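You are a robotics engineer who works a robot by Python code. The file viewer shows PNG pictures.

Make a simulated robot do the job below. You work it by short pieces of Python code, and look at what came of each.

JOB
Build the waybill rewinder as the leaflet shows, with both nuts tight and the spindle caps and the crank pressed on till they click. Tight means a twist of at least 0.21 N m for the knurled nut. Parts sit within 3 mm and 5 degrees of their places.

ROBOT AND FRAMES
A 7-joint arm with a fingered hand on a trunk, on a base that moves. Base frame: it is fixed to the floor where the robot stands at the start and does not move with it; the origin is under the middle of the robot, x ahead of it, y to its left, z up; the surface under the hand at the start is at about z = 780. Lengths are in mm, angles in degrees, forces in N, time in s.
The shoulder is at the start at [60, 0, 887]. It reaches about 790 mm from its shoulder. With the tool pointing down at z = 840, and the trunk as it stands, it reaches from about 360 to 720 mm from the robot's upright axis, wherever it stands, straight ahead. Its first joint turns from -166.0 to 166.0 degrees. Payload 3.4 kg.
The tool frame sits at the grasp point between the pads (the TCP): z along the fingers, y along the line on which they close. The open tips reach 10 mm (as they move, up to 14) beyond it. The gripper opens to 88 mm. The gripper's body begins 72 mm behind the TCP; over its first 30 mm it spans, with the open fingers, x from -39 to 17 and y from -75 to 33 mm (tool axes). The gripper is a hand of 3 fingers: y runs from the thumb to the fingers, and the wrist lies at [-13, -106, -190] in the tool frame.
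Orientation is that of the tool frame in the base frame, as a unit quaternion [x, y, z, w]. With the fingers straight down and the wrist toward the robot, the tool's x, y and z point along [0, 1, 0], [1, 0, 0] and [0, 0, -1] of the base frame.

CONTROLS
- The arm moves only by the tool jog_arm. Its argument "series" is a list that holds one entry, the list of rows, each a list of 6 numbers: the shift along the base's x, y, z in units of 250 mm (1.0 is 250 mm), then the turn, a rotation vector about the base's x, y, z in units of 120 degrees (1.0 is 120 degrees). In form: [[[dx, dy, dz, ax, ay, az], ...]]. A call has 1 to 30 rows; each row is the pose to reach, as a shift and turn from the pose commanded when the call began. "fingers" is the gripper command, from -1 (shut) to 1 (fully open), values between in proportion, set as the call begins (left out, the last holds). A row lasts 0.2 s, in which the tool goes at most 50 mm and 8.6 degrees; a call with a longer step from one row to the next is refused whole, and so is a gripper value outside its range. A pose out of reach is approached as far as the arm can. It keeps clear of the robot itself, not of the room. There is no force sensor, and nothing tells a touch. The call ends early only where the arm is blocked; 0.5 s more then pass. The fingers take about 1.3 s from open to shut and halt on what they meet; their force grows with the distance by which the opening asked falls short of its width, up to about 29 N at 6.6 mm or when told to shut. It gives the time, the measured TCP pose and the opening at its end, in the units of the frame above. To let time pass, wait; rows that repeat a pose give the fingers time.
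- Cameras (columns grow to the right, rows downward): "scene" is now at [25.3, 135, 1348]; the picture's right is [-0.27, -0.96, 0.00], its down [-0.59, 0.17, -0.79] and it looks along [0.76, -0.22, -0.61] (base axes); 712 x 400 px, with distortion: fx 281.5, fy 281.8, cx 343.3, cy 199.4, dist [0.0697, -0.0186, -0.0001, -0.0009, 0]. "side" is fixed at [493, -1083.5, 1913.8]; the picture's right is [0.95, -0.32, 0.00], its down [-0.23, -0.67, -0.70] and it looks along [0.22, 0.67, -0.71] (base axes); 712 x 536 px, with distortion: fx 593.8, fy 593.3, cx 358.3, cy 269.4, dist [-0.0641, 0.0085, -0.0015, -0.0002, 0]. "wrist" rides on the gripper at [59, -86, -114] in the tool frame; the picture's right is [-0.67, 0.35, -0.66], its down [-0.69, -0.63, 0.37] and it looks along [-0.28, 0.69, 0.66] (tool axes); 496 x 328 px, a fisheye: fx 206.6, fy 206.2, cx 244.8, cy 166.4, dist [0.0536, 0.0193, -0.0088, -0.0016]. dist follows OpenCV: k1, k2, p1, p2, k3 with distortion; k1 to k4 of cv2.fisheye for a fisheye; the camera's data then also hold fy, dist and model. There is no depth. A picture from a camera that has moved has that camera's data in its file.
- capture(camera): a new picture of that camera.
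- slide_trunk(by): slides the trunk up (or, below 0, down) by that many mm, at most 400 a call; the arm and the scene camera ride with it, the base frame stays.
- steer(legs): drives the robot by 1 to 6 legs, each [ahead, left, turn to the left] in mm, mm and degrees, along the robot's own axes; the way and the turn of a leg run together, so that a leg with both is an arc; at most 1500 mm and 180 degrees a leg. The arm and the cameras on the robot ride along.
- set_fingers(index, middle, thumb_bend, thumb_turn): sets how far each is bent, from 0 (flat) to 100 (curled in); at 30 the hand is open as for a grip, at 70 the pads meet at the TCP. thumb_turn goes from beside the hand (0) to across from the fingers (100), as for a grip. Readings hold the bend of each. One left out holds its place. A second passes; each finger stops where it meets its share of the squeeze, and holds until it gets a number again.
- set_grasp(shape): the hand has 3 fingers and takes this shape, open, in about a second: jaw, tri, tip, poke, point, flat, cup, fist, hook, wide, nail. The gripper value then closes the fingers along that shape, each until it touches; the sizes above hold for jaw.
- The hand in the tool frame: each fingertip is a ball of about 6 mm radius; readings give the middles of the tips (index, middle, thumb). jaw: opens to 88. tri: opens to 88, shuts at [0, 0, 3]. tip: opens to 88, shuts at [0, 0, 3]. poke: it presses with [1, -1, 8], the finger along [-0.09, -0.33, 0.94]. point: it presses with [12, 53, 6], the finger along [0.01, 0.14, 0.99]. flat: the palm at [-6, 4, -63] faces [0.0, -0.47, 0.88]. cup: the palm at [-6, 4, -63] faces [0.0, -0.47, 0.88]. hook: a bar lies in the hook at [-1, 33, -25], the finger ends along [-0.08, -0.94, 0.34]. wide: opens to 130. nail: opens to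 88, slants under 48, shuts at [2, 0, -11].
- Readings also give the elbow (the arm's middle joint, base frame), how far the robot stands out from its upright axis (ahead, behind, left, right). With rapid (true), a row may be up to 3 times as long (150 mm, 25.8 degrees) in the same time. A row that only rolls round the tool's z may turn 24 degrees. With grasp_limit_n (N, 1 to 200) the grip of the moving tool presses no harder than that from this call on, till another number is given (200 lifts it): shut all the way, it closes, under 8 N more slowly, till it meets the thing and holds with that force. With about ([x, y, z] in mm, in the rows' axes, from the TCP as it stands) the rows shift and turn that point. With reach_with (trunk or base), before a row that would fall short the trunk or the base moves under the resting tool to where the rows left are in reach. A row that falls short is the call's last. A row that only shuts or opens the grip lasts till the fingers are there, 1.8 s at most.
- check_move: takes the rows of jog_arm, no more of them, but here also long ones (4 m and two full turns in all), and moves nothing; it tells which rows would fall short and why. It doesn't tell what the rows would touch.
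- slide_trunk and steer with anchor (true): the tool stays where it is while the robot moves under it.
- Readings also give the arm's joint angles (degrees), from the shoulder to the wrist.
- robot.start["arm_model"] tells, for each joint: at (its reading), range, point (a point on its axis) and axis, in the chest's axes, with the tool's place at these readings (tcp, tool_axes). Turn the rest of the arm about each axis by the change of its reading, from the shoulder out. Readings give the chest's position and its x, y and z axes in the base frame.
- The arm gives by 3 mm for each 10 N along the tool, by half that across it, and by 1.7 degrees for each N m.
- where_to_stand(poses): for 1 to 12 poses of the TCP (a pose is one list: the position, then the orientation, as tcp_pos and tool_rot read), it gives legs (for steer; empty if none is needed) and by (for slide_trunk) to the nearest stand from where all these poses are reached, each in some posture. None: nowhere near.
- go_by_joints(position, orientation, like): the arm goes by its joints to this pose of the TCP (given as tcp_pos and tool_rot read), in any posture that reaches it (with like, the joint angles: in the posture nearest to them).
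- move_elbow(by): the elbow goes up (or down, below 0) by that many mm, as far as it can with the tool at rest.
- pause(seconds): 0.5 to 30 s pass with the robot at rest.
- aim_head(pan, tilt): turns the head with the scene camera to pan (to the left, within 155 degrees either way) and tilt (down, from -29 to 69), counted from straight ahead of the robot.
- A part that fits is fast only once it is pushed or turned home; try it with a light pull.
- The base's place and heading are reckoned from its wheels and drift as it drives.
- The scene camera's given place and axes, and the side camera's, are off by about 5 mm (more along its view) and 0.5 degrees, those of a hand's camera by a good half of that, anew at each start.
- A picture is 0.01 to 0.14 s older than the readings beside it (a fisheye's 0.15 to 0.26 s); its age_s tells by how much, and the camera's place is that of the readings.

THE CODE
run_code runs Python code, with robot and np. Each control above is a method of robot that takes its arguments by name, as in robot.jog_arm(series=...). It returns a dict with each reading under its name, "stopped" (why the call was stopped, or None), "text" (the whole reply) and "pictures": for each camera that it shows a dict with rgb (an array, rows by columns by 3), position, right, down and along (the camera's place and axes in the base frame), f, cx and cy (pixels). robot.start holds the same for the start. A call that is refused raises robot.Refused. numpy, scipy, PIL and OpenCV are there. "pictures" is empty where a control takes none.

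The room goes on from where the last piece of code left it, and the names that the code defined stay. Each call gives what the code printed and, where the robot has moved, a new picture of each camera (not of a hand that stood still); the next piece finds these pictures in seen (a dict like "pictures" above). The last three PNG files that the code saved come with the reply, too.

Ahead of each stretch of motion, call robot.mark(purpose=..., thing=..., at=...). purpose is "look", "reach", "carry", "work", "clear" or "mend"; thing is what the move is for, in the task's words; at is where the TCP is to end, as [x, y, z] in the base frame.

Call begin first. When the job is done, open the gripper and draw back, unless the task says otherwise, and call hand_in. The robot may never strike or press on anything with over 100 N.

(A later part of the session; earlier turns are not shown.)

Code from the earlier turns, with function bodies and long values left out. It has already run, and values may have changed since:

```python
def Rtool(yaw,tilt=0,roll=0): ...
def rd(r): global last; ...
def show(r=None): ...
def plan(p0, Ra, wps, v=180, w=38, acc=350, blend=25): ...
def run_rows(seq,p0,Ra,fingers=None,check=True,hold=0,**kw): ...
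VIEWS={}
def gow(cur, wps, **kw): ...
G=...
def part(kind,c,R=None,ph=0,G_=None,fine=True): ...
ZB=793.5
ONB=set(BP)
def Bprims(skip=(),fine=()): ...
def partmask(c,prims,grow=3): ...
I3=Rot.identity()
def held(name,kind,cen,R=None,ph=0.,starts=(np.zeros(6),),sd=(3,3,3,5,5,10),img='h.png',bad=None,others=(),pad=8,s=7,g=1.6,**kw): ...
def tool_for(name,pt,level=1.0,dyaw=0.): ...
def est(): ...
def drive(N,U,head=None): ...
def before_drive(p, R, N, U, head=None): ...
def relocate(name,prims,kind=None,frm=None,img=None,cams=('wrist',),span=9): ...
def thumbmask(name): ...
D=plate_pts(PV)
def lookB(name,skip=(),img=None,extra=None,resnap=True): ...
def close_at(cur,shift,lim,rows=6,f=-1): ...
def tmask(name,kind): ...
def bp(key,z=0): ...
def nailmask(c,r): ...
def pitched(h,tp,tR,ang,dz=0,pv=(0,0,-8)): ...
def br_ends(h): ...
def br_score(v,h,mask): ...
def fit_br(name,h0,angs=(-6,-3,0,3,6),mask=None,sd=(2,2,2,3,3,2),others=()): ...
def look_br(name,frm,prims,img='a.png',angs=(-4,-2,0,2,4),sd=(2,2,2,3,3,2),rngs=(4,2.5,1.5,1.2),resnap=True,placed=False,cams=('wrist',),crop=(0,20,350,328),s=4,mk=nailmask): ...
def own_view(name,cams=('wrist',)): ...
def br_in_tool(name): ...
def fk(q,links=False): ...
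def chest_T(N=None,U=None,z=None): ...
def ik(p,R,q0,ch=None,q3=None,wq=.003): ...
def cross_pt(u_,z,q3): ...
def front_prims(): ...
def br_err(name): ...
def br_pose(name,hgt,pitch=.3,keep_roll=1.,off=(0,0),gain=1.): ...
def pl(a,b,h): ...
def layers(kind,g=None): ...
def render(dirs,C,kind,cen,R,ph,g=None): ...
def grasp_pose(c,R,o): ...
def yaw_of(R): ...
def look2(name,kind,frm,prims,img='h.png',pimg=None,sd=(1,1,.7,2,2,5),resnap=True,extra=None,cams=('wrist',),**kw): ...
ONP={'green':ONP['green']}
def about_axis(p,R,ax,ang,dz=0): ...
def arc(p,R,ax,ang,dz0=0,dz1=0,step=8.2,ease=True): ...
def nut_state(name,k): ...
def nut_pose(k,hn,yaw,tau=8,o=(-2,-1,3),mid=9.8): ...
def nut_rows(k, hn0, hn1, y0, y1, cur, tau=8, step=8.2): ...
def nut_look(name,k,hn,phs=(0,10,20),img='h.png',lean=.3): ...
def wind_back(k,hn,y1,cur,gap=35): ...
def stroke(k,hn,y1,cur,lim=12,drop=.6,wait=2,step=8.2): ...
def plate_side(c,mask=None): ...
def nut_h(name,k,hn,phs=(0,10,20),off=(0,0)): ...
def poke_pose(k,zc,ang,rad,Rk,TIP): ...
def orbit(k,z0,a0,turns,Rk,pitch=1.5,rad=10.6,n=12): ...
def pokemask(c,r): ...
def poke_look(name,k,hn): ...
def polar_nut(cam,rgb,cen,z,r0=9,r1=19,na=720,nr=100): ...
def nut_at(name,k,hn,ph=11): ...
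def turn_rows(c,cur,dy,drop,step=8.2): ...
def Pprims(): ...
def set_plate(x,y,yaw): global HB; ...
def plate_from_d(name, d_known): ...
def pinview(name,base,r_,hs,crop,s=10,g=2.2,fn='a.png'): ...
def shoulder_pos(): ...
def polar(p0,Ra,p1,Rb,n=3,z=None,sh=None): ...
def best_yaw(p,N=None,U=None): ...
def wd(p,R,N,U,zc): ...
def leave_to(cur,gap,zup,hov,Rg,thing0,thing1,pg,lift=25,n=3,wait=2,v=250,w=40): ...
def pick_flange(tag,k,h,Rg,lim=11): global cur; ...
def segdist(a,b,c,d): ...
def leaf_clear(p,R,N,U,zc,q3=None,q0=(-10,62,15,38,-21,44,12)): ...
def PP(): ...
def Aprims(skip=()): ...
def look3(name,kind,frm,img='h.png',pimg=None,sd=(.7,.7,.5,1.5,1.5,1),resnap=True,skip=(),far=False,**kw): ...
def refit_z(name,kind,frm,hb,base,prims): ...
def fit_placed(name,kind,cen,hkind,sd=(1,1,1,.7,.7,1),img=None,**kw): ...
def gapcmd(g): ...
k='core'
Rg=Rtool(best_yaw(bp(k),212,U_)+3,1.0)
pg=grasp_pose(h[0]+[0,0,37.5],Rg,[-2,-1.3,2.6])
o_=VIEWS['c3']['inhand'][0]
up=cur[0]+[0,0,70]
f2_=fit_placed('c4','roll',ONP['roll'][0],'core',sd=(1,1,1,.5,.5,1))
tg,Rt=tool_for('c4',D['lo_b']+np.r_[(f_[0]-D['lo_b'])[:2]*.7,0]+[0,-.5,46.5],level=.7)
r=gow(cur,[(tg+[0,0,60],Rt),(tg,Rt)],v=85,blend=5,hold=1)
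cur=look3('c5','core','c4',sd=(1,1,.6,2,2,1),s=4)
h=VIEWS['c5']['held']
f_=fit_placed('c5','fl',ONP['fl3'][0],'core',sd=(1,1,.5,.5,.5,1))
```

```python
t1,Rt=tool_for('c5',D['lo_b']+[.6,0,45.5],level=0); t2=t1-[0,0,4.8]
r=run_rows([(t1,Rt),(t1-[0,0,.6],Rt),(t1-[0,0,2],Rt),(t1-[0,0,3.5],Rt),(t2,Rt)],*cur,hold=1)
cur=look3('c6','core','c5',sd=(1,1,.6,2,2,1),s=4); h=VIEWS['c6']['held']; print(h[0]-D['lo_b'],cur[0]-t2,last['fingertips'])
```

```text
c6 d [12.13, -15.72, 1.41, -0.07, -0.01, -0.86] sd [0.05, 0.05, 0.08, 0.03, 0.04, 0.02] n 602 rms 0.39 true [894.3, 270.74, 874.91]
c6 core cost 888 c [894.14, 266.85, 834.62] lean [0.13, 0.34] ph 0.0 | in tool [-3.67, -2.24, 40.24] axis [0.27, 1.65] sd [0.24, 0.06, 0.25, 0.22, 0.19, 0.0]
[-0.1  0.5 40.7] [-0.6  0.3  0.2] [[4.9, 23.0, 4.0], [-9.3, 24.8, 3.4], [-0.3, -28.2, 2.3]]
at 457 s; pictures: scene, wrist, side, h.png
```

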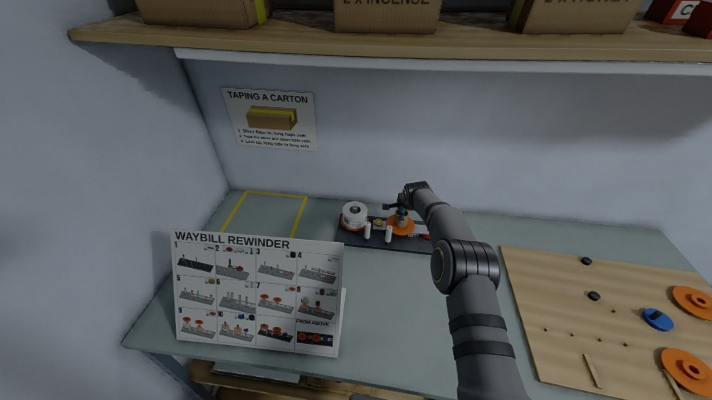

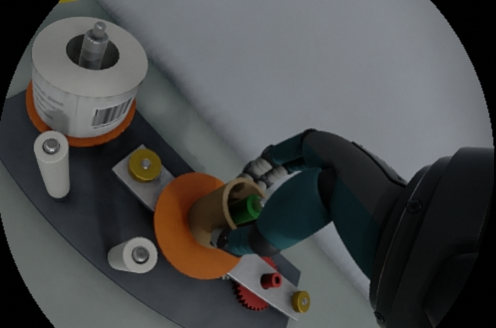

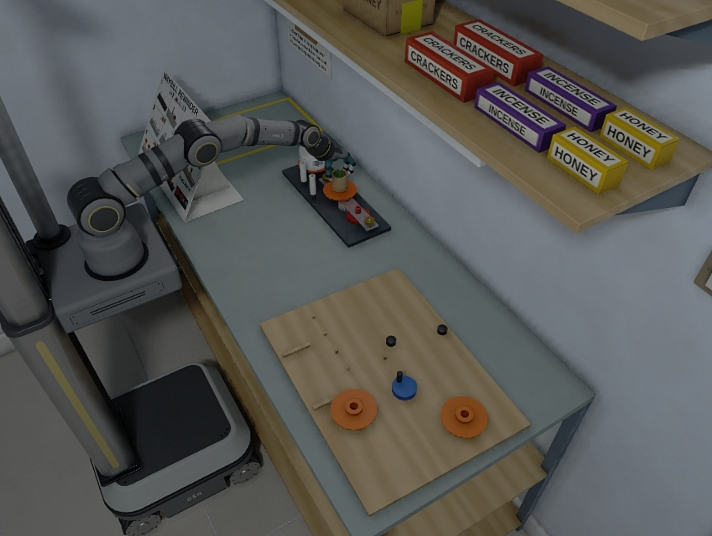

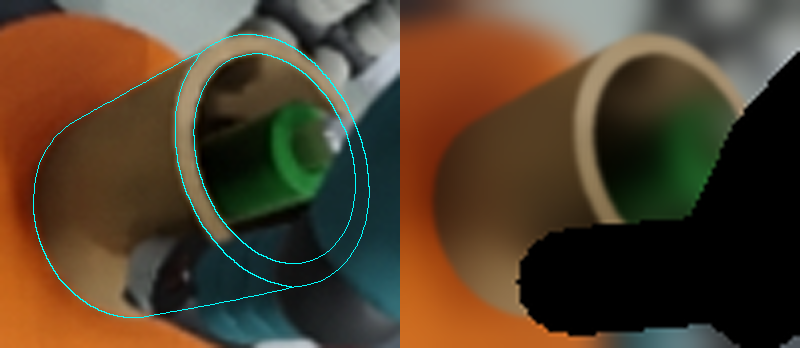

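```python
t2=cur[0]+[0.2,-0.3,32.6-40.7]
r=gow(cur,[(t2,None)],v=20,hold=1)
cur=look3('c7','core','c6',sd=(1,1,.6,2,2,1),s=4,img=None); h=VIEWS['c7']['held']; print(h[0]-D['lo_b'],cur[0]-t2,last['fingertips'])
assert h[0][2]-793.94<35
ONP['core']=(np.r_[h[0][:2],793.94+33.0],I3,0.); ONP['fl3']=(D['lo_b']+[.3,.1,20.2],I3,0.); ONP['roll']=(D['sup_b']+[0,-.2,33.0],I3,0.)
k='fl2'; Rg=Rtool(best_yaw(bp(k))+5,1.2); pg=grasp_pose(bp(k,19.6),Rg,[-2.3,-1.3,2.6]); hov=pg+[10,-4,42]
r=leave_to(cur,58,914,hov,Rg,'cardboard core','top flange for the take-up spindle',pg,lift=45,n=4)
cur=relocate('t1',Bprims(),span=12)
h=held('t1','fl',bp(k),I3,0,sd=(2,2,1,.3,.3,1),bad=tmask('t1','fl'),s=4); print(h[0]-bp(k),cur[0]-pg)
```

```text
rows 3 t 457.6 tcp [883.1, 288.8, 867.0] moved-asked [0.7 1.5 1. ] gap 37.2 q [-3.6, 69.6, 7.2, 45.9, -15.2, 26.7, 11.6]
c7 d [12.76, -16.04, 1.35, -0.19, 0.01, -0.91] sd [0.05, 0.05, 0.08, 0.03, 0.04, 0.02] n 581 rms 0.39 true [895.08, 270.61, 867.52]
c7 core cost 827 c [895.09, 266.86, 827.07] lean [0.13, 0.09] ph 0.0 | in tool [-3.6, -2.05, 40.41] axis [0.04, 1.6] sd [0.17, 0.07, 0.2, 0.21, 0.16, 0.0]
[ 0.8  0.5 33.1] [0.6 0.2 0.7] [[4.9, 23.0, 4.0], [-9.3, 24.8, 3.4], [-0.3, -28.2, 2.3]]
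t 464.5 tcp [702.3, -428.2, 854.9] rot [0.934, 0.358, 0.007, 0.008] gap 58.0 bend [43.0, 44.0, 45.0, 99.0] 
  q [63.9, 67.5, 3.4, 51.9, -3.7, 22.6, 1.0] base [205.6, 40.0, 13.3] chest [203.9, 37.4, 1097.6] stopped None
t1 d [0.25, -13.71, 1.2, -0.14, 0.07, -1.21] sd [0.08, 0.11, 0.19, 0.05, 0.05, 0.03] n 391 rms 0.23 true [702.53, -441.56, 857.13]
  drift [-1.23, -0.6, -0.15, -0.19, 0.07, -0.31]
  base [216.8 -13.4] 12.23
t1 fl cost 1503 c [702.08, -440.73, 793.37] lean [0.17, 0.33] ph 0.0 | in tool [-0.28, -2.22, 63.73] axis [0.78, 1.02] sd [0.1, 0.09, 0.09, 0.13, 0.13, 0.0]
[-0.1  0.1  0.2] [-2.2 -1.3 41.8]
at 464 s; pictures: scene, wrist, side, h.png
```

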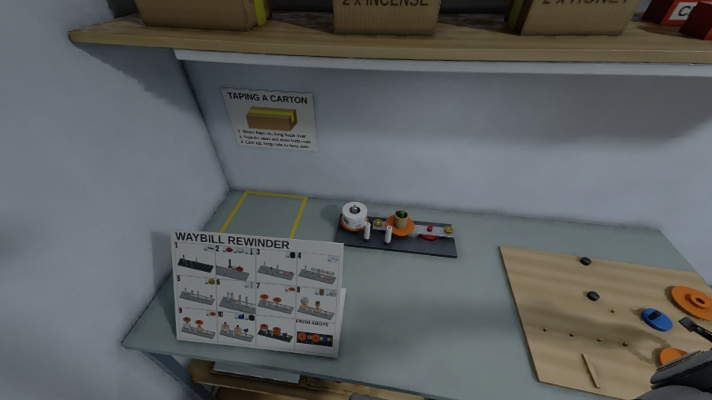

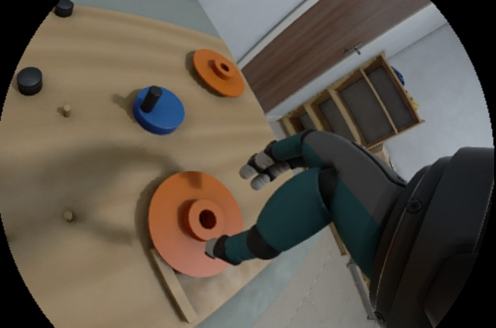

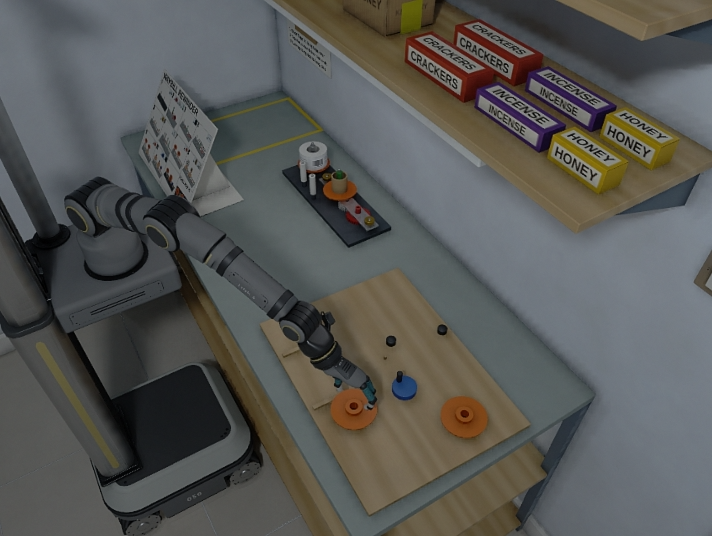

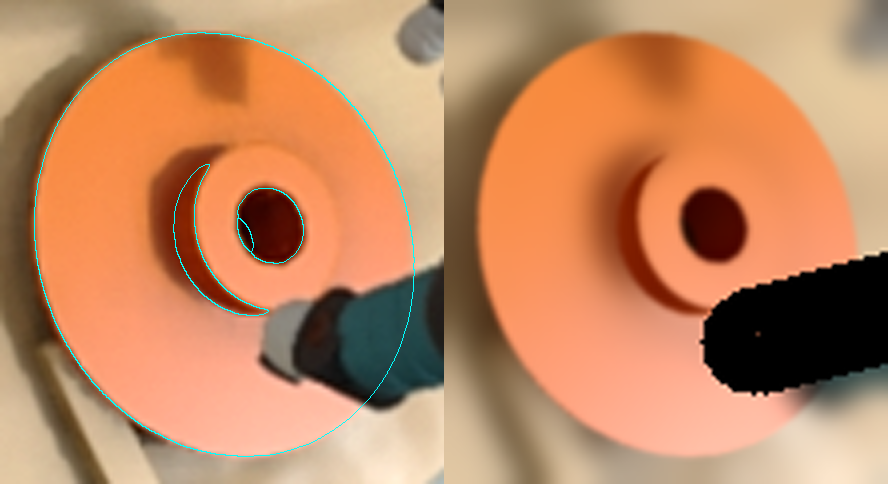

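```python
def pick_flange(tag,k,h,Rg,lim=12):
    global cur
    pg=grasp_pose(np.r_[h[0][:2],ZB+19.6],Rg,[-2.3,-1.3,2.6])
    r=gow(cur,[(pg+[0,0,20],Rg),(pg+[0,0,3.5],Rg,50)],v=100,blend=6,hold=1,fingers=gapcmd(50))
    cur=lookB(tag+'2')
    h=held(tag+'2','fl',bp(k),I3,0,sd=(2,2,1,.3,.3,1),bad=tmask(tag+'2','fl'),img=None); print(h[0]-bp(k),cur[0]-pg)
    pg=grasp_pose(h[0]+[0,0,19.3],Rg,[-2.3,-1.3,2.6]); assert np.linalg.norm((pg-cur[0])[:2])<4.5 and -7<(pg-cur[0])[2]<1
    r=run_rows([(pg,Rg)]*1,*cur)
    r=close_at(cur,[0,0,0],lim,rows=6)
    cur=lookB(tag+'3',skip=(k,),extra=partmask(VIEWS[tag+'2']['cam'],part('fl',bp(k)),10))
    h=held(tag+'3','fl',bp(k),I3,0,sd=(2,2,1,2,2,1),bad=tmask(tag+'3','fl'),s=4); print(h[0]-bp(k),cur[0]-pg,last['fingertips']); return h
h=pick_flange('t',k,h,Rg)
```

```text
rows 4 t 465.6 tcp [704.8, -425.3, 817.7] moved-asked [0.4 1.5 1.1] gap 49.8 q [62.7, 73.0, 2.0, 49.2, -3.9, 19.5, 2.0]
t2 d [-0.08, -12.69, 2.06, -0.1, 0.18, -1.07] sd [0.08, 0.1, 0.15, 0.06, 0.05, 0.04] n 336 rms 0.23 true [704.78, -439.0, 820.65]
t2 fl cost 2535 c [701.79, -440.15, 793.98] lean [0.02, -0.11] ph 0.0 | in tool [-2.88, -1.72, 26.65] axis [-0.34, 1.48] sd [0.05, 0.06, 0.08, 0.16, 0.12, 0.0]
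[-0.4  0.7  0.9] [0.1 1.2 5.3]
t 468.2 gap 29.2 tips [[5.4, 18.7, 4.5], [-9.4, 20.6, 2.9], [0.2, -23.8, 2.5]] None
t3 d [-0.04, -13.26, 1.39, -0.05, 0.15, -1.17] sd [0.14, 0.18, 0.14, 0.06, 0.05, 0.06] n 258 rms 0.22 true [703.64, -439.37, 816.52]
t3 fl cost 2427 c [701.27, -440.01, 794.48] lean [0.28, 1.1] ph 0.0 | in tool [-2.2, -1.39, 22.02] axis [0.9, 0.22] sd [0.05, 0.06, 0.08, 0.14, 0.12, 0.0]
[-0.9  0.8  1.3] [-0.7  0.2  0.6] [[5.4, 18.7, 4.5], [-9.4, 20.6, 2.9], [0.2, -23.8, 2.5]]
at 468 s; pictures: scene, wrist, side, h.png
```

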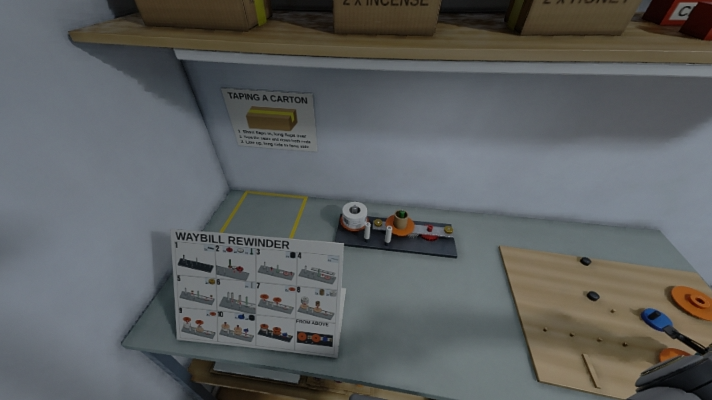

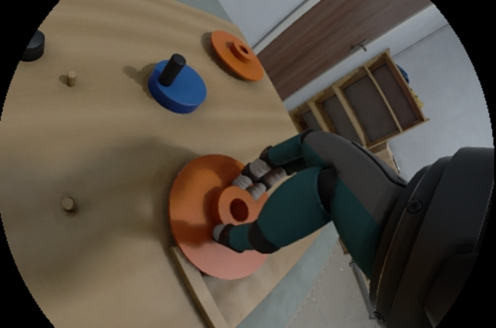

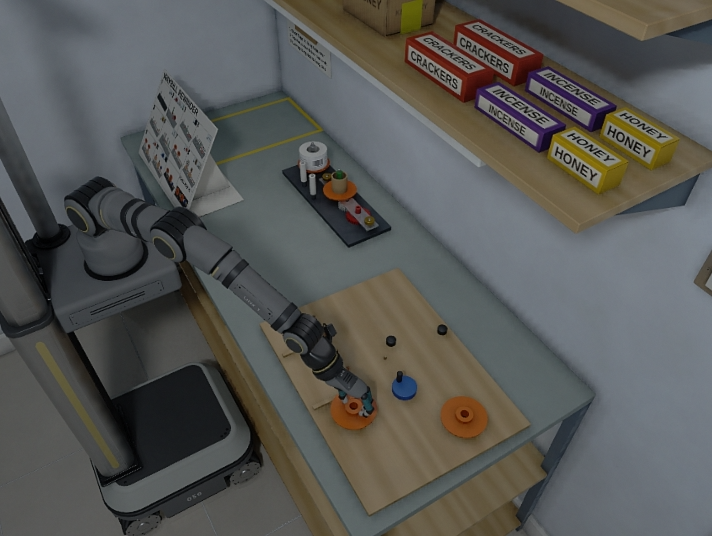

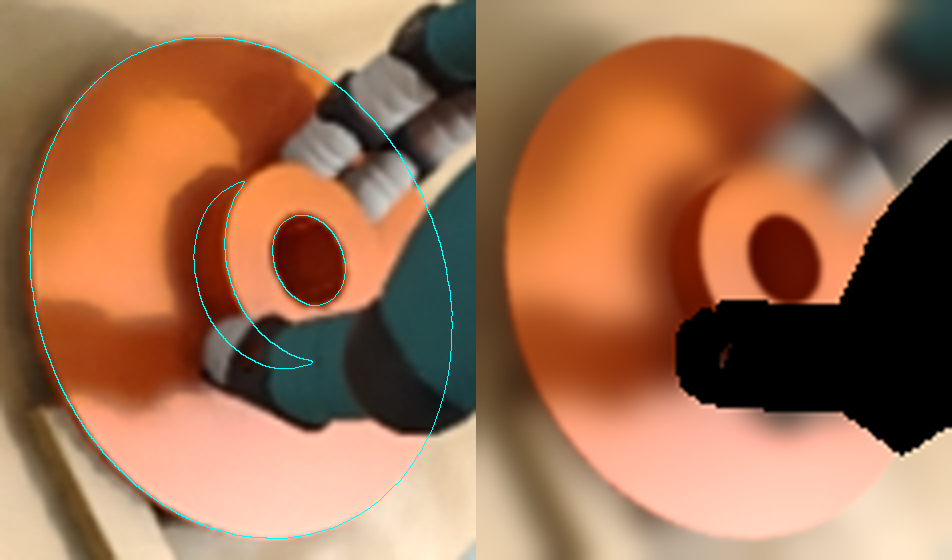

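```python
ONB.discard(k)
Rt=Rtool(best_yaw(D['lo_t'])+2,0.7); o_=VIEWS['t3']['inhand'][0]; tg=D['lo_t']+[0,0,12]-Rt.apply(o_)
robot.mark(purpose='carry',thing='top flange for the take-up spindle',at=[float(x) for x in tg-[0,0,45]])
tg=tg+[-10,2,0]; up=cur[0]+[0,0,75]
r=gow(cur,[(cur[0]+[0,0,22],None,70),(up,None)]+polar(up+[0,0,20],cur[1],tg+[0,0,14],Rt,4)+[(tg,Rt)],v=250,w=38,blend=40,hold=1); show(r)
cur=look3('t4','fl','t3',far=True,pimg='g.png',sd=(1,1,1,2,2,1),s=4); h=VIEWS['t4']['held']; print(h[0]-D['lo_t'],last['fingertips'])
```

```text
rows 22 t 473.8 tcp [885.9, 283.6, 930.0] moved-asked [-0.4 -0.2 -2.2] gap 28.1 q [-1.6, 64.1, 11.1, 44.1, -16.3, 34.8, 9.8]
t 473.8 tcp [885.9, 283.6, 930.0] rot [0.594, 0.804, 0.008, 0.001] gap 28.1 bend [58.0, 57.0, 55.0, 100.0] 
  q [-1.6, 64.1, 11.1, 44.1, -16.3, 34.8, 9.8] base [205.6, 40.0, 13.3] chest [204.7, 38.5, 1097.0] stopped None
t4 d [12.59, -15.06, -0.06, -0.19, -0.09, -0.68] sd [0.1, 0.1, 0.12, 0.04, 0.05, 0.03] n 628 rms 0.35 true [897.62, 267.83, 929.72]
t4 fl cost 2003 c [896.88, 264.89, 907.45] lean [-0.28, 1.38] ph 0.0 | in tool [-2.68, -1.88, 22.24] axis [1.55, 1.01] sd [0.06, 0.05, 0.07, 0.16, 0.13, 0.0]
[ 2.6 -1.5  8. ] [[5.4, 18.7, 4.5], [-8.4, 19.6, 2.9], [0.1, -22.5, 1.7]]
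at 474 s; pictures: scene, wrist, side, g.png, h.png
```

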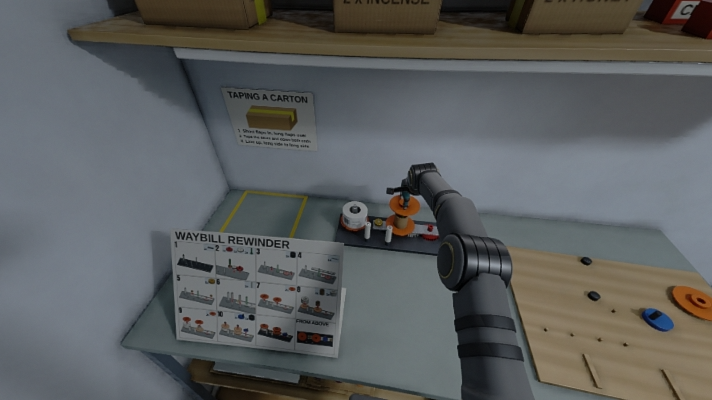

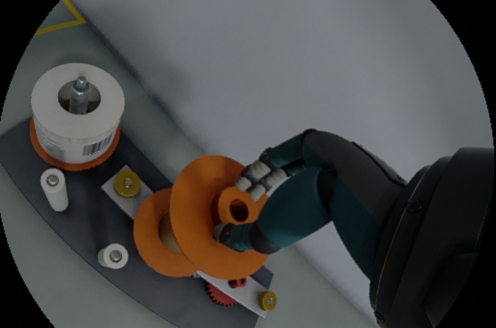

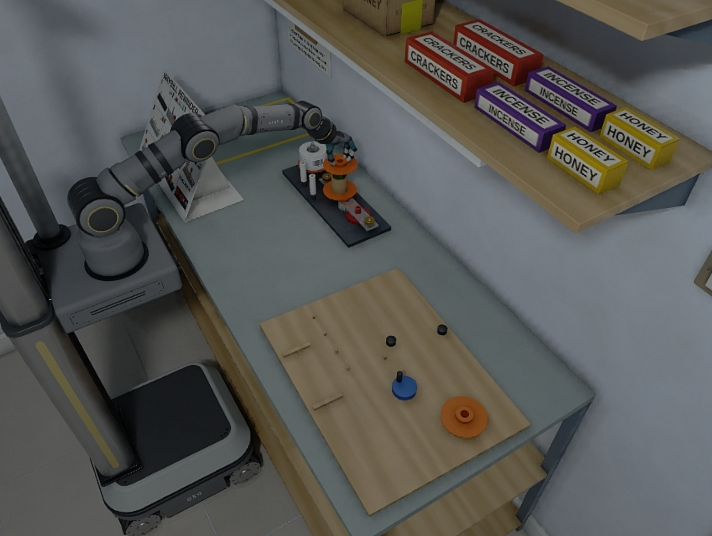

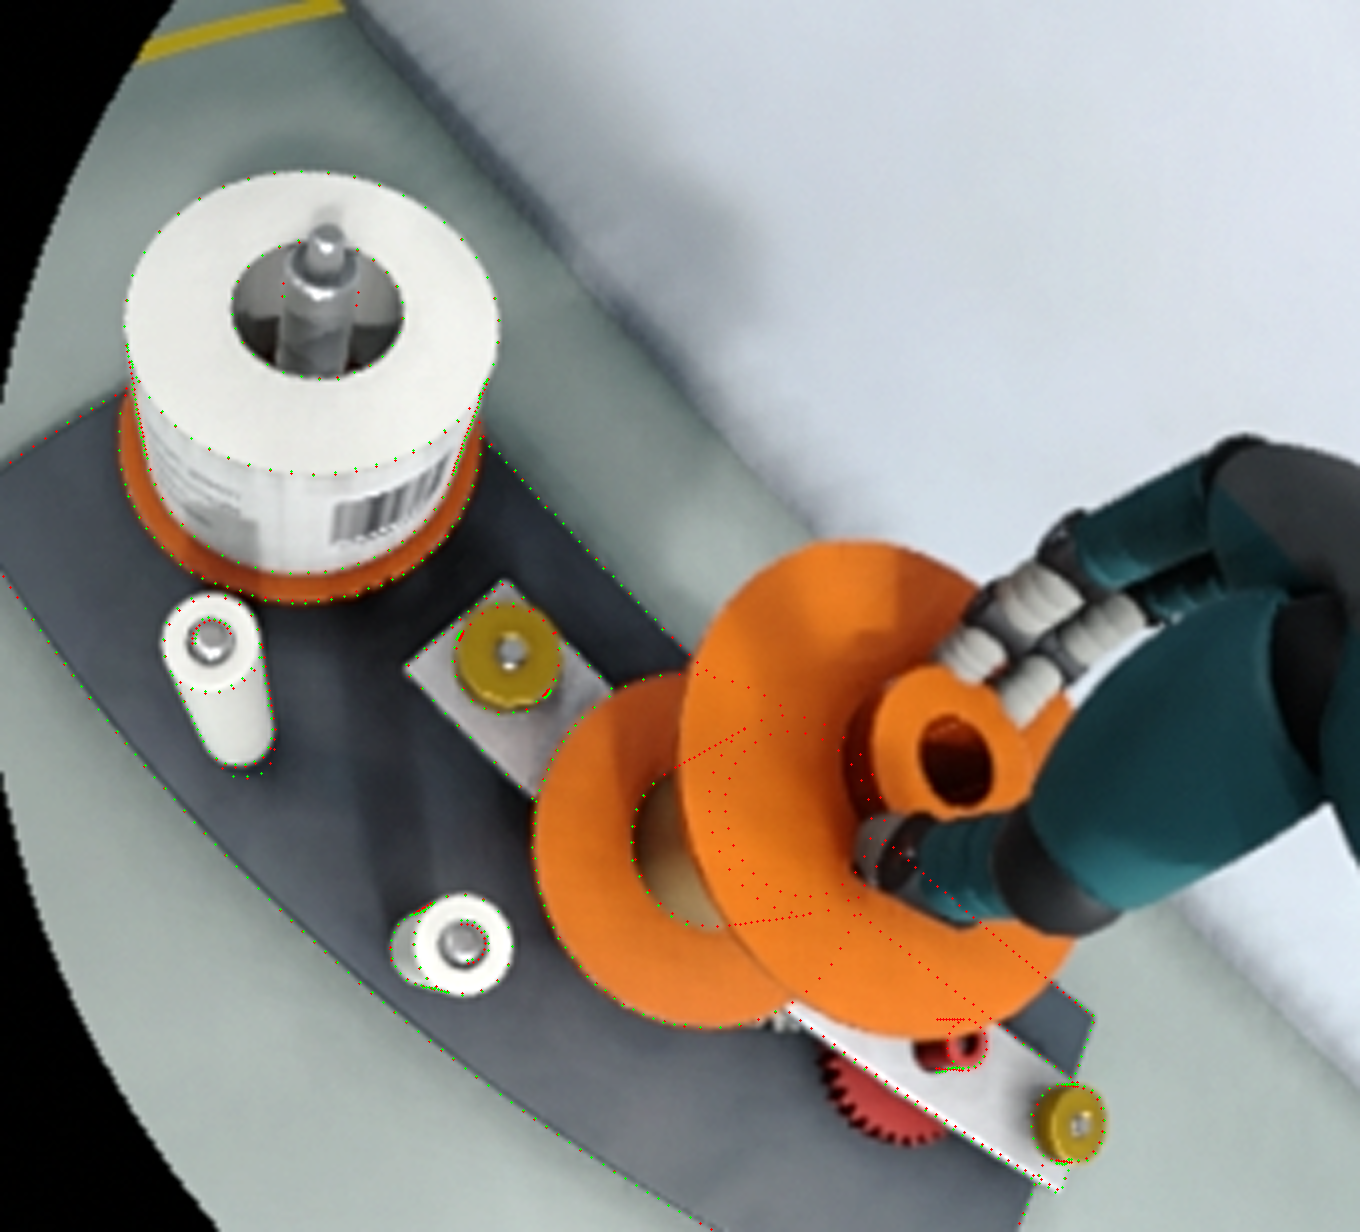

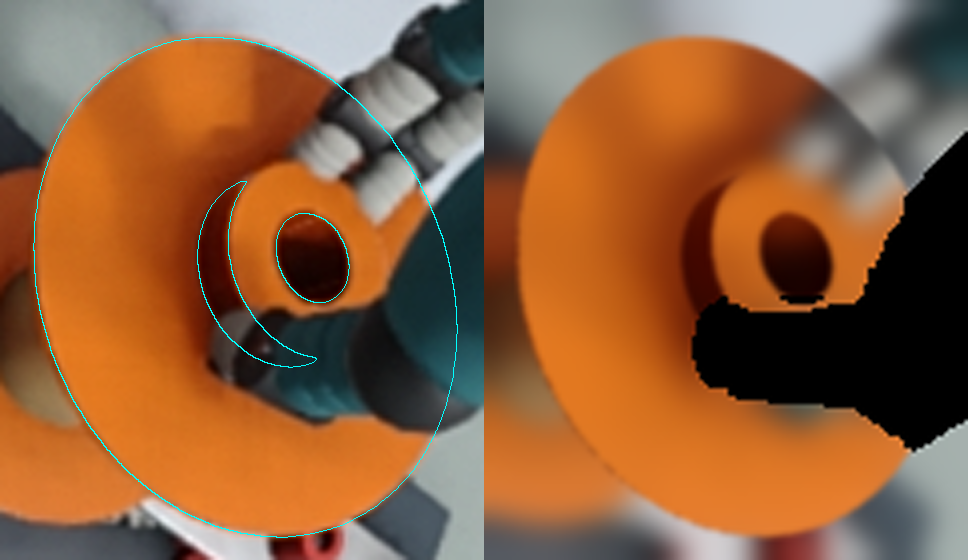

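```python
tg,Rt=tool_for('t4',D['lo_b']+[-.4,-.5,100.3],level=.6)
r=gow(cur,[(tg+[0,0,7],Rt),(tg,Rt)],v=35,blend=2,hold=1)
cur=look3('t5','fl','t4',s=4,img=None); h=VIEWS['t5']['held']; e=h[0]-D['lo_b']; print(e,last['fingertips'])
def light_in(name,new,kind,base,aim,h1,img=None,**kw):
    # centre first, then sink a few mm so that a miss presses only lightly
    global cur
    v=VIEWS[name]; e=v['held'][0]-base; t1,Rt=tool_for(name,base+np.r_[aim,e[2]-.3],level=0); t2=np.r_[t1[:2],t1[2]+h1-(e[2]-.3)]
    seq=([(t1,Rt)] if np.hypot(*(e[:2]-aim))>.4 else [])+[(t1+(t2-t1)*x,Rt) for x in (.15,.45,.75,1)]
    r=run_rows(seq,*cur,hold=1)
    cur=look3(new,kind,name,img=img,**kw); h=VIEWS[new]['held']; print('part',h[0]-base,'short',cur[0]-t2,last['fingertips']); return h
h=light_in('t5','t6','fl',D['lo_b'],np.array([-.4,-.3]),95.0,s=4,img='h.png')
```

```text
rows 3 t 474.7 tcp [883.3, 284.5, 916.9] moved-asked [0.3 0.2 0.1] gap 28.1 q [-1.1, 64.1, 11.3, 46.8, -16.0, 32.2, 10.0]
t5 d [12.05, -15.59, 0.19, -0.15, 0.01, -0.66] sd [0.09, 0.08, 0.11, 0.04, 0.05, 0.02] n 602 rms 0.32 true [894.49, 267.14, 917.72]
t5 fl cost 2161 c [893.72, 264.49, 895.31] lean [-0.19, 0.51] ph 0.0 | in tool [-2.71, -1.83, 22.34] axis [1.54, 0.85] sd [0.06, 0.05, 0.07, 0.15, 0.11, 0.0]
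[ -0.6  -1.9 101.4] [[5.4, 18.7, 4.5], [-8.4, 19.6, 2.9], [0.1, -22.5, 1.7]]
t6 d [11.87, -18.17, 0.12, -0.16, -0.08, -0.72] sd [0.08, 0.07, 0.11, 0.04, 0.05, 0.02] n 607 rms 0.31 true [894.83, 268.86, 910.69]
t6 fl cost 2114 c [894.14, 266.45, 888.23] lean [-0.23, -0.02] ph 0.0 | in tool [-2.51, -1.67, 22.39] axis [1.06, 0.61] sd [0.06, 0.05, 0.08, 0.15, 0.13, 0.0]
part [-0.1  0.1 94.3] short [ 0.2  0.1 -0.7] [[6.7, 17.9, 4.6], [-9.2, 21.4, 2.8], [-1.3, -22.8, 1.4]]
at 476 s; pictures: scene, wrist, side, h.png
```

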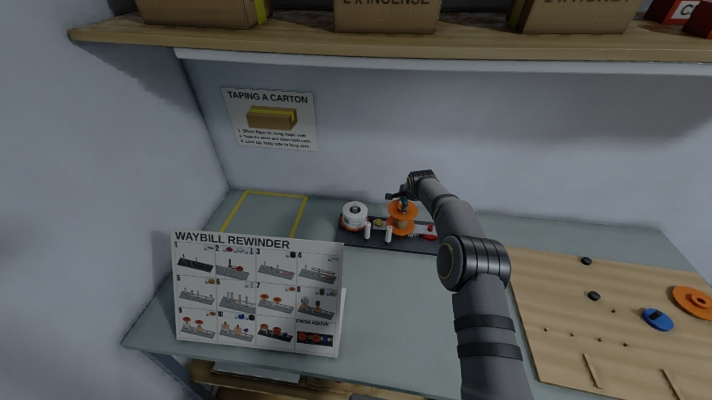

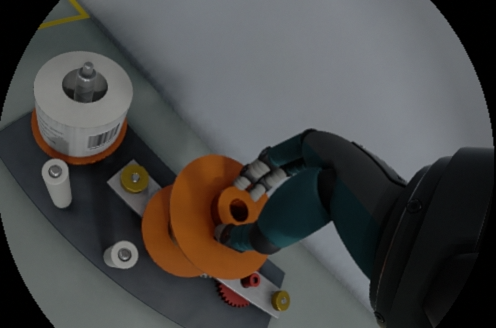

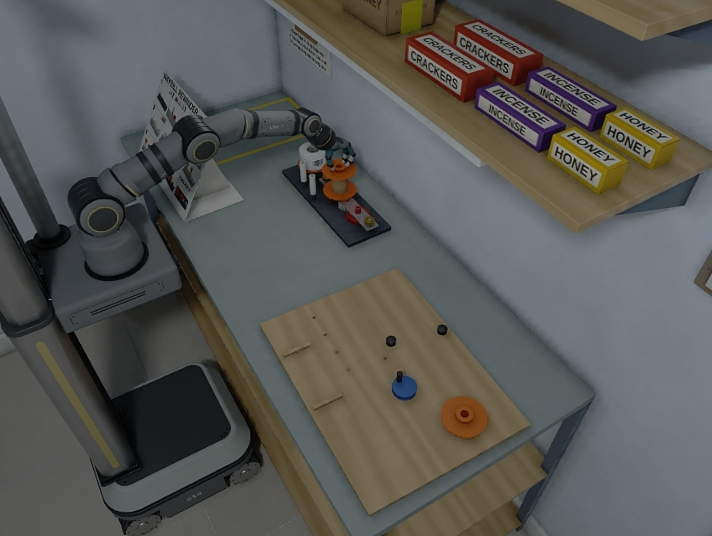

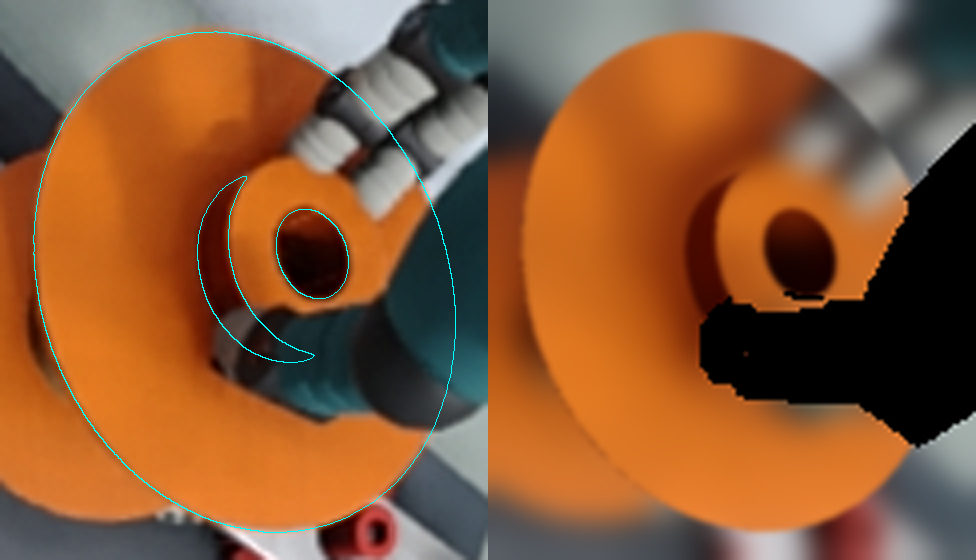

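```python
t2=cur[0]+[0.3,0.1,80.3-94.3]
r=gow(cur,[(t2+[0,0,5],None,35),(t2,None,15)],hold=1,blend=1)
cur=look3('t7','fl','t6',s=4,img=None); h=VIEWS['t7']['held']; print(h[0]-D['lo_b'],cur[0]-t2,last['fingertips'])
if (cur[0]-t2)[2]<1.8:
    t2=cur[0]+[0,0,73.0-(h[0][2]-793.94)]
    r=gow(cur,[(t2,None,20)],hold=1)
    cur=look3('t8','fl','t7',s=4); h=VIEWS['t8']['held']; print(h[0]-D['lo_b'],cur[0]-t2,last['fingertips'])
```

```text
rows 4 t 477.4 tcp [881.9, 284.8, 895.9] moved-asked [-1.1 -1.2  0.5] gap 28.1 q [-1.6, 66.6, 10.7, 45.9, -16.1, 30.5, 10.4]
t7 d [11.96, -16.58, 0.54, -0.07, -0.04, -0.79] sd [0.07, 0.07, 0.09, 0.04, 0.04, 0.02] n 608 rms 0.34 true [894.46, 268.44, 897.53]
t7 fl cost 2151 c [893.32, 266.5, 875.27] lean [-0.13, -0.26] ph 0.0 | in tool [-1.95, -1.98, 22.19] axis [0.84, 0.67] sd [0.06, 0.05, 0.08, 0.17, 0.14, 0.0]
[-1.   0.1 81.3] [-0.7 -0.5  0.8] [[6.7, 17.9, 4.6], [-9.1, 19.8, 3.1], [-0.1, -22.6, 2.2]]
rows 3 t 478.2 tcp [882.9, 285.5, 889.1] moved-asked [1.  0.7 1.5] gap 28.2 q [-1.8, 67.6, 10.6, 45.3, -16.2, 30.0, 10.5]
t8 d [11.56, -15.98, 0.23, -0.22, 0.03, -0.72] sd [0.06, 0.06, 0.09, 0.04, 0.04, 0.02] n 606 rms 0.35 true [894.98, 269.01, 890.18]
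t8 fl cost 2195 c [893.78, 267.15, 867.81] lean [0.05, -0.41] ph 0.0 | in tool [-1.85, -2.01, 22.31] axis [0.64, 0.8] sd [0.06, 0.06, 0.09, 0.19, 0.16, 0.0]
[-0.5  0.8 73.9] [0.5 0.6 1. ] [[6.7, 17.9, 4.6], [-9.1, 19.8, 3.1], [-0.1, -22.6, 2.2]]
at 478 s; pictures: scene, wrist, side, h.png
```

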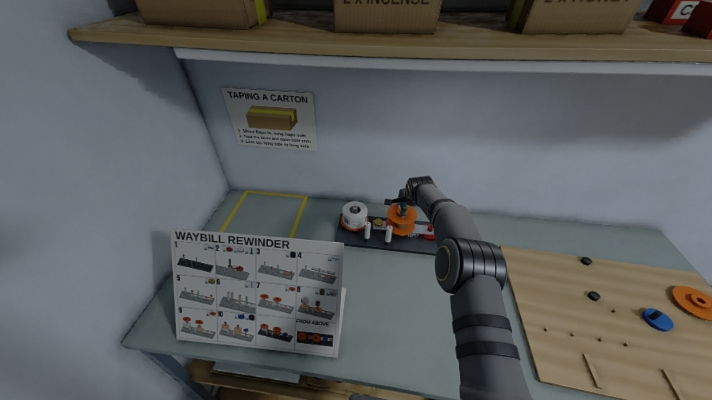

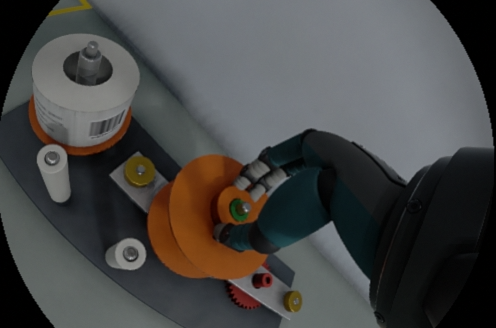

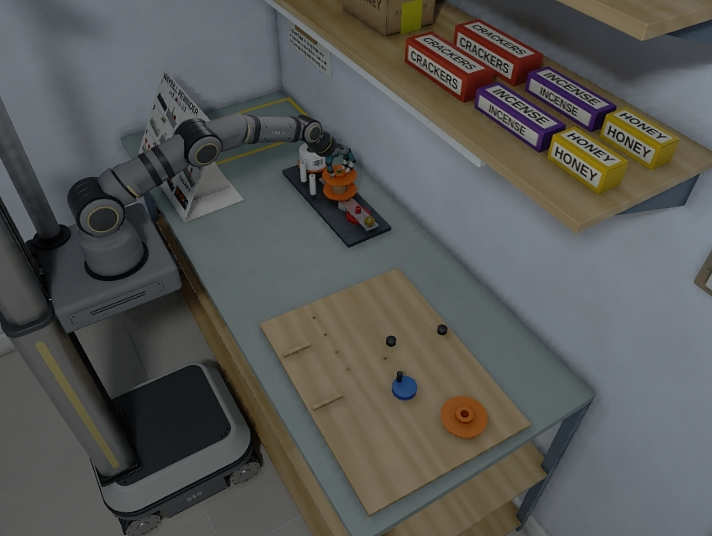

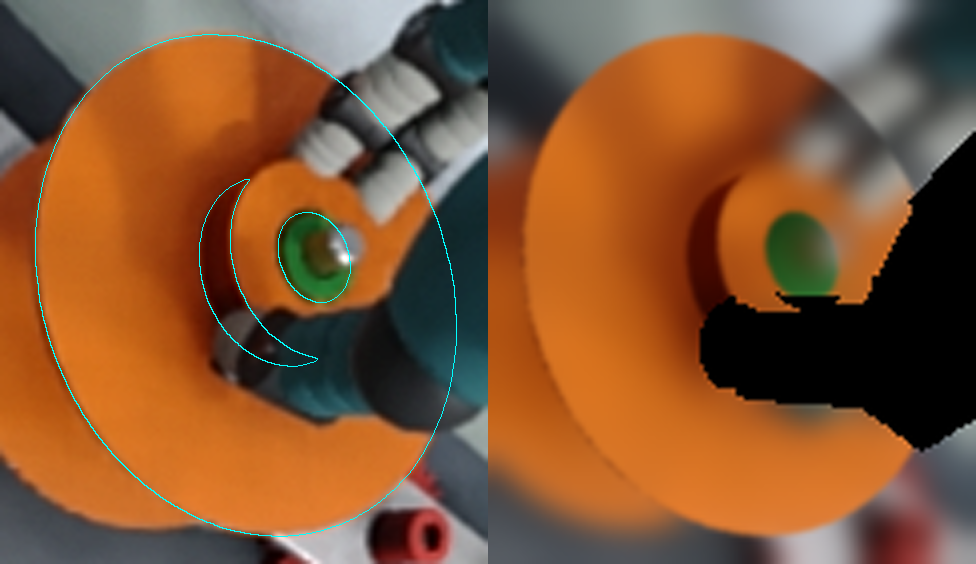

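```python
ONP['fl2']=(D['lo_b']+[0,.2,73.2],I3,0.)
def leave_drive(cur,gap,zup,hov,Rg,thing0,thing1,pg,N,U,lift=30,n=3,wait=2):
    robot.mark(purpose='clear',thing=thing0,at=[float(x) for x in np.r_[cur[0][:2],zup]])
    pb,Rb=before_drive(hov,Rg,N,U); up=np.r_[cur[0][:2],zup]; c1=(cur[0]+[0,0,.5],cur[1])
    seq=[c1]*wait+plan(c1[0],c1[1],[(cur[0]+[0,0,min(22,(zup-cur[0][2])/2)],None,120),(up,None,170),(up+[0,0,12],None)]+polar(up+[0,0,14],cur[1],pb+[0,0,lift],Rb,n)+[(pb,Rb)],v=250,w=40,blend=40)
    robot.mark(purpose='reach',thing=thing1,at=[float(x) for x in pg])
    r=run_rows(seq,*cur,fingers=gapcmd(gap)); show(r)
    r=drive(N,U); show(r); return r
k='fl4'; U_=-325; Rg=Rtool(best_yaw(bp(k),210,U_)+4,1.2); pg=grasp_pose(bp(k,19.6),Rg,[-2.3,-1.3,2.6]); hov=pg+[7,-3,48]
print(wd(pg,Rg,207,U_+5,1097))
r=leave_drive(cur,52,916,hov,Rg,'top flange for the take-up spindle','top flange for the supply spindle',pg,210,U_)
cur=relocate('u1',Bprims(),span=12,img='g.png')
h=held('u1','fl',bp(k),I3,0,sd=(2,2,1,.3,.3,1),bad=tmask('u1','fl'),img=None); print(h[0]-bp(k),cur[0]-pg)
```

```text
550.4730755792289
t 483.8 tcp [850.4, -217.3, 860.2] rot [0.848, 0.53, 0.008, 0.009] gap 52.0 bend [46.0, 47.0, 46.0, 100.0] 
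  q [41.0, 65.1, 3.6, 55.3, -6.8, 21.4, 4.4] base [205.6, 40.0, 13.3] chest [204.1, 37.0, 1096.3] stopped None
drove [-4.4, -307.7] 0.0 -> nu [ 210.8 -326.1] 12.67 t 485.9 None
t 485.9 tcp [919.7, -520.0, 861.3] rot [0.848, 0.53, 0.008, 0.01] gap 52.0 bend [46.0, 47.0, 46.0, 100.0] 
  q [40.9, 65.2, 3.6, 55.1, -6.8, 21.5, 4.4] base [271.9, -265.7, 13.4] chest [272.9, -263.0, 1095.5] stopped None
u1 d [0.27, -17.29, -0.6, -0.32, 0.2, -1.53] sd [0.14, 0.14, 0.19, 0.11, 0.11, 0.11] n 170 rms 0.21 true [918.56, -536.77, 860.68]
  drift [-1.12, -0.93, -0.83, -0.37, 0.2, -0.81]
  base [ 215.2 -318.8] 11.86
u1 fl cost 1096 c [918.01, -534.95, 793.35] lean [-0.19, 0.36] ph 0.0 | in tool [1.72, -3.08, 67.26] axis [-0.07, 1.15] sd [0.12, 0.11, 0.11, 0.14, 0.13, 0.0]
[-0.1 -0.   0.2] [-1.7 -3.3 45.3]
at 486 s; pictures: scene, wrist, side, g.png
```

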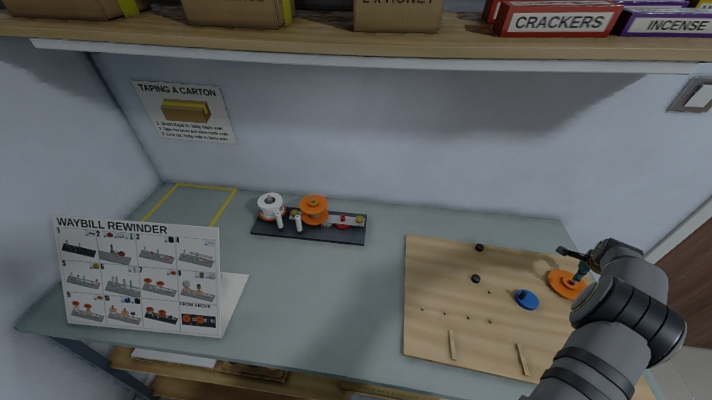

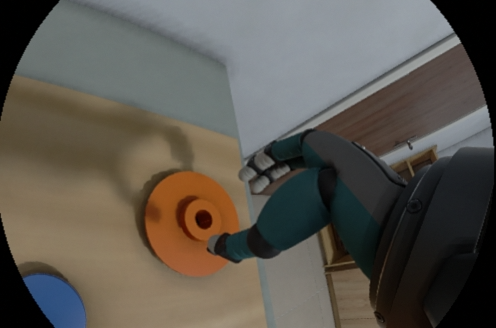

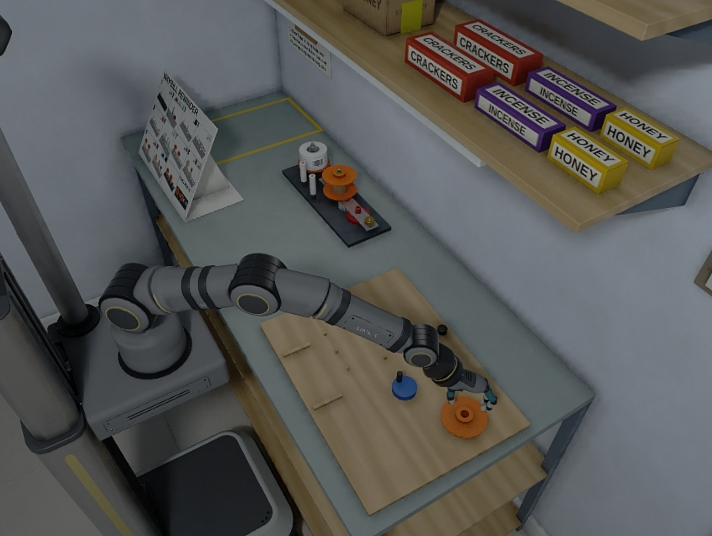

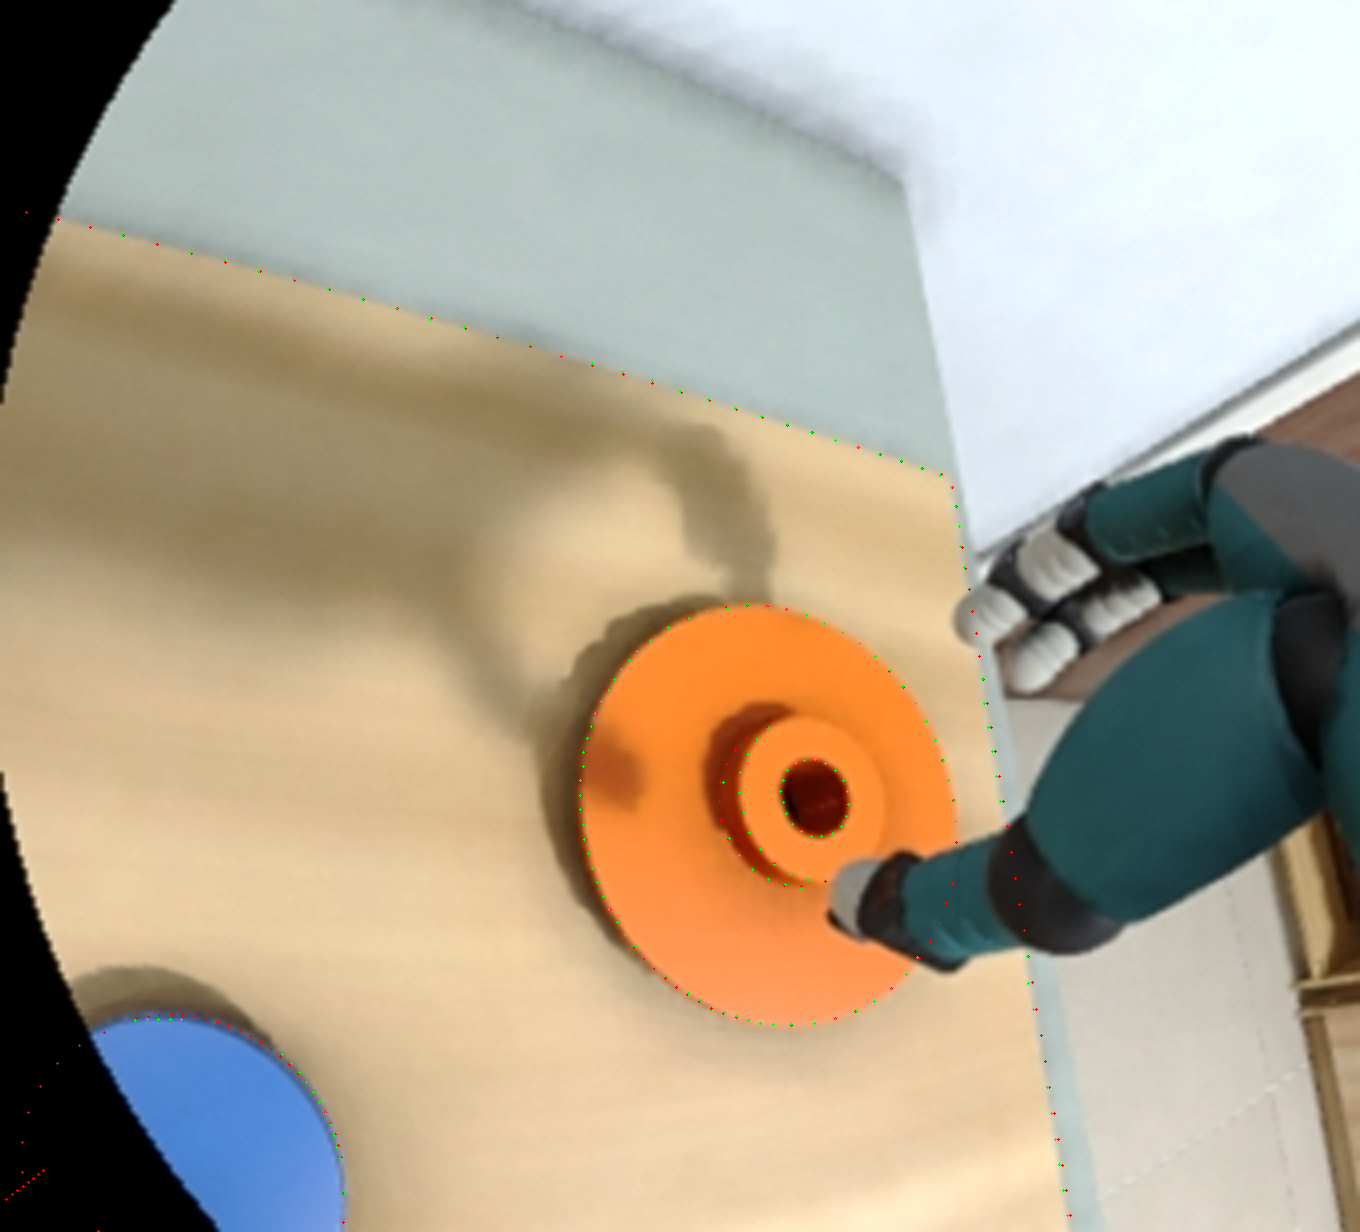

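```python
h=pick_flange('u',k,h,Rg)
```

```text
rows 5 t 487.2 tcp [920.3, -515.0, 819.6] moved-asked [-1.   1.7  0.1] gap 50.5 q [40.8, 71.5, 4.1, 51.4, -6.7, 19.2, 3.6]
u2 d [1.25, -15.97, 0.19, -0.11, -0.09, -1.54] sd [0.1, 0.1, 0.16, 0.09, 0.08, 0.07] n 120 rms 0.33 true [920.96, -531.93, 819.15]
u2 fl cost 2076 c [919.11, -535.82, 791.66] lean [0.03, 0.3] ph 0.0 | in tool [-4.54, -0.43, 27.45] axis [0.75, 1.04] sd [0.06, 0.06, 0.09, 0.17, 0.13, 0.0]
[ 1.  -0.9 -1.5] [0.8 1.5 3.8]
t 489.8 gap 28.7 tips [[4.2, 18.2, 3.0], [-9.1, 18.5, 2.9], [-0.3, -23.4, 2.3]] None
u3 d [1.65, -16.15, -1.46, -0.2, 0.13, -1.42] sd [0.24, 0.27, 0.24, 0.09, 0.11, 0.12] n 57 rms 0.24 true [921.41, -535.0, 814.39]
u3 fl cost 2001 c [918.84, -536.13, 792.54] lean [-0.35, 0.53] ph 0.0 | in tool [-2.15, -2.27, 21.81] axis [0.26, 0.74] sd [0.06, 0.06, 0.08, 0.19, 0.14, 0.0]
[ 0.7 -1.2 -0.6] [ 0.1 -0.7  0.8] [[4.2, 18.2, 3.0], [-9.1, 18.5, 2.9], [-0.3, -23.4, 2.3]]
at 490 s; pictures: scene, wrist, side, h.png
```

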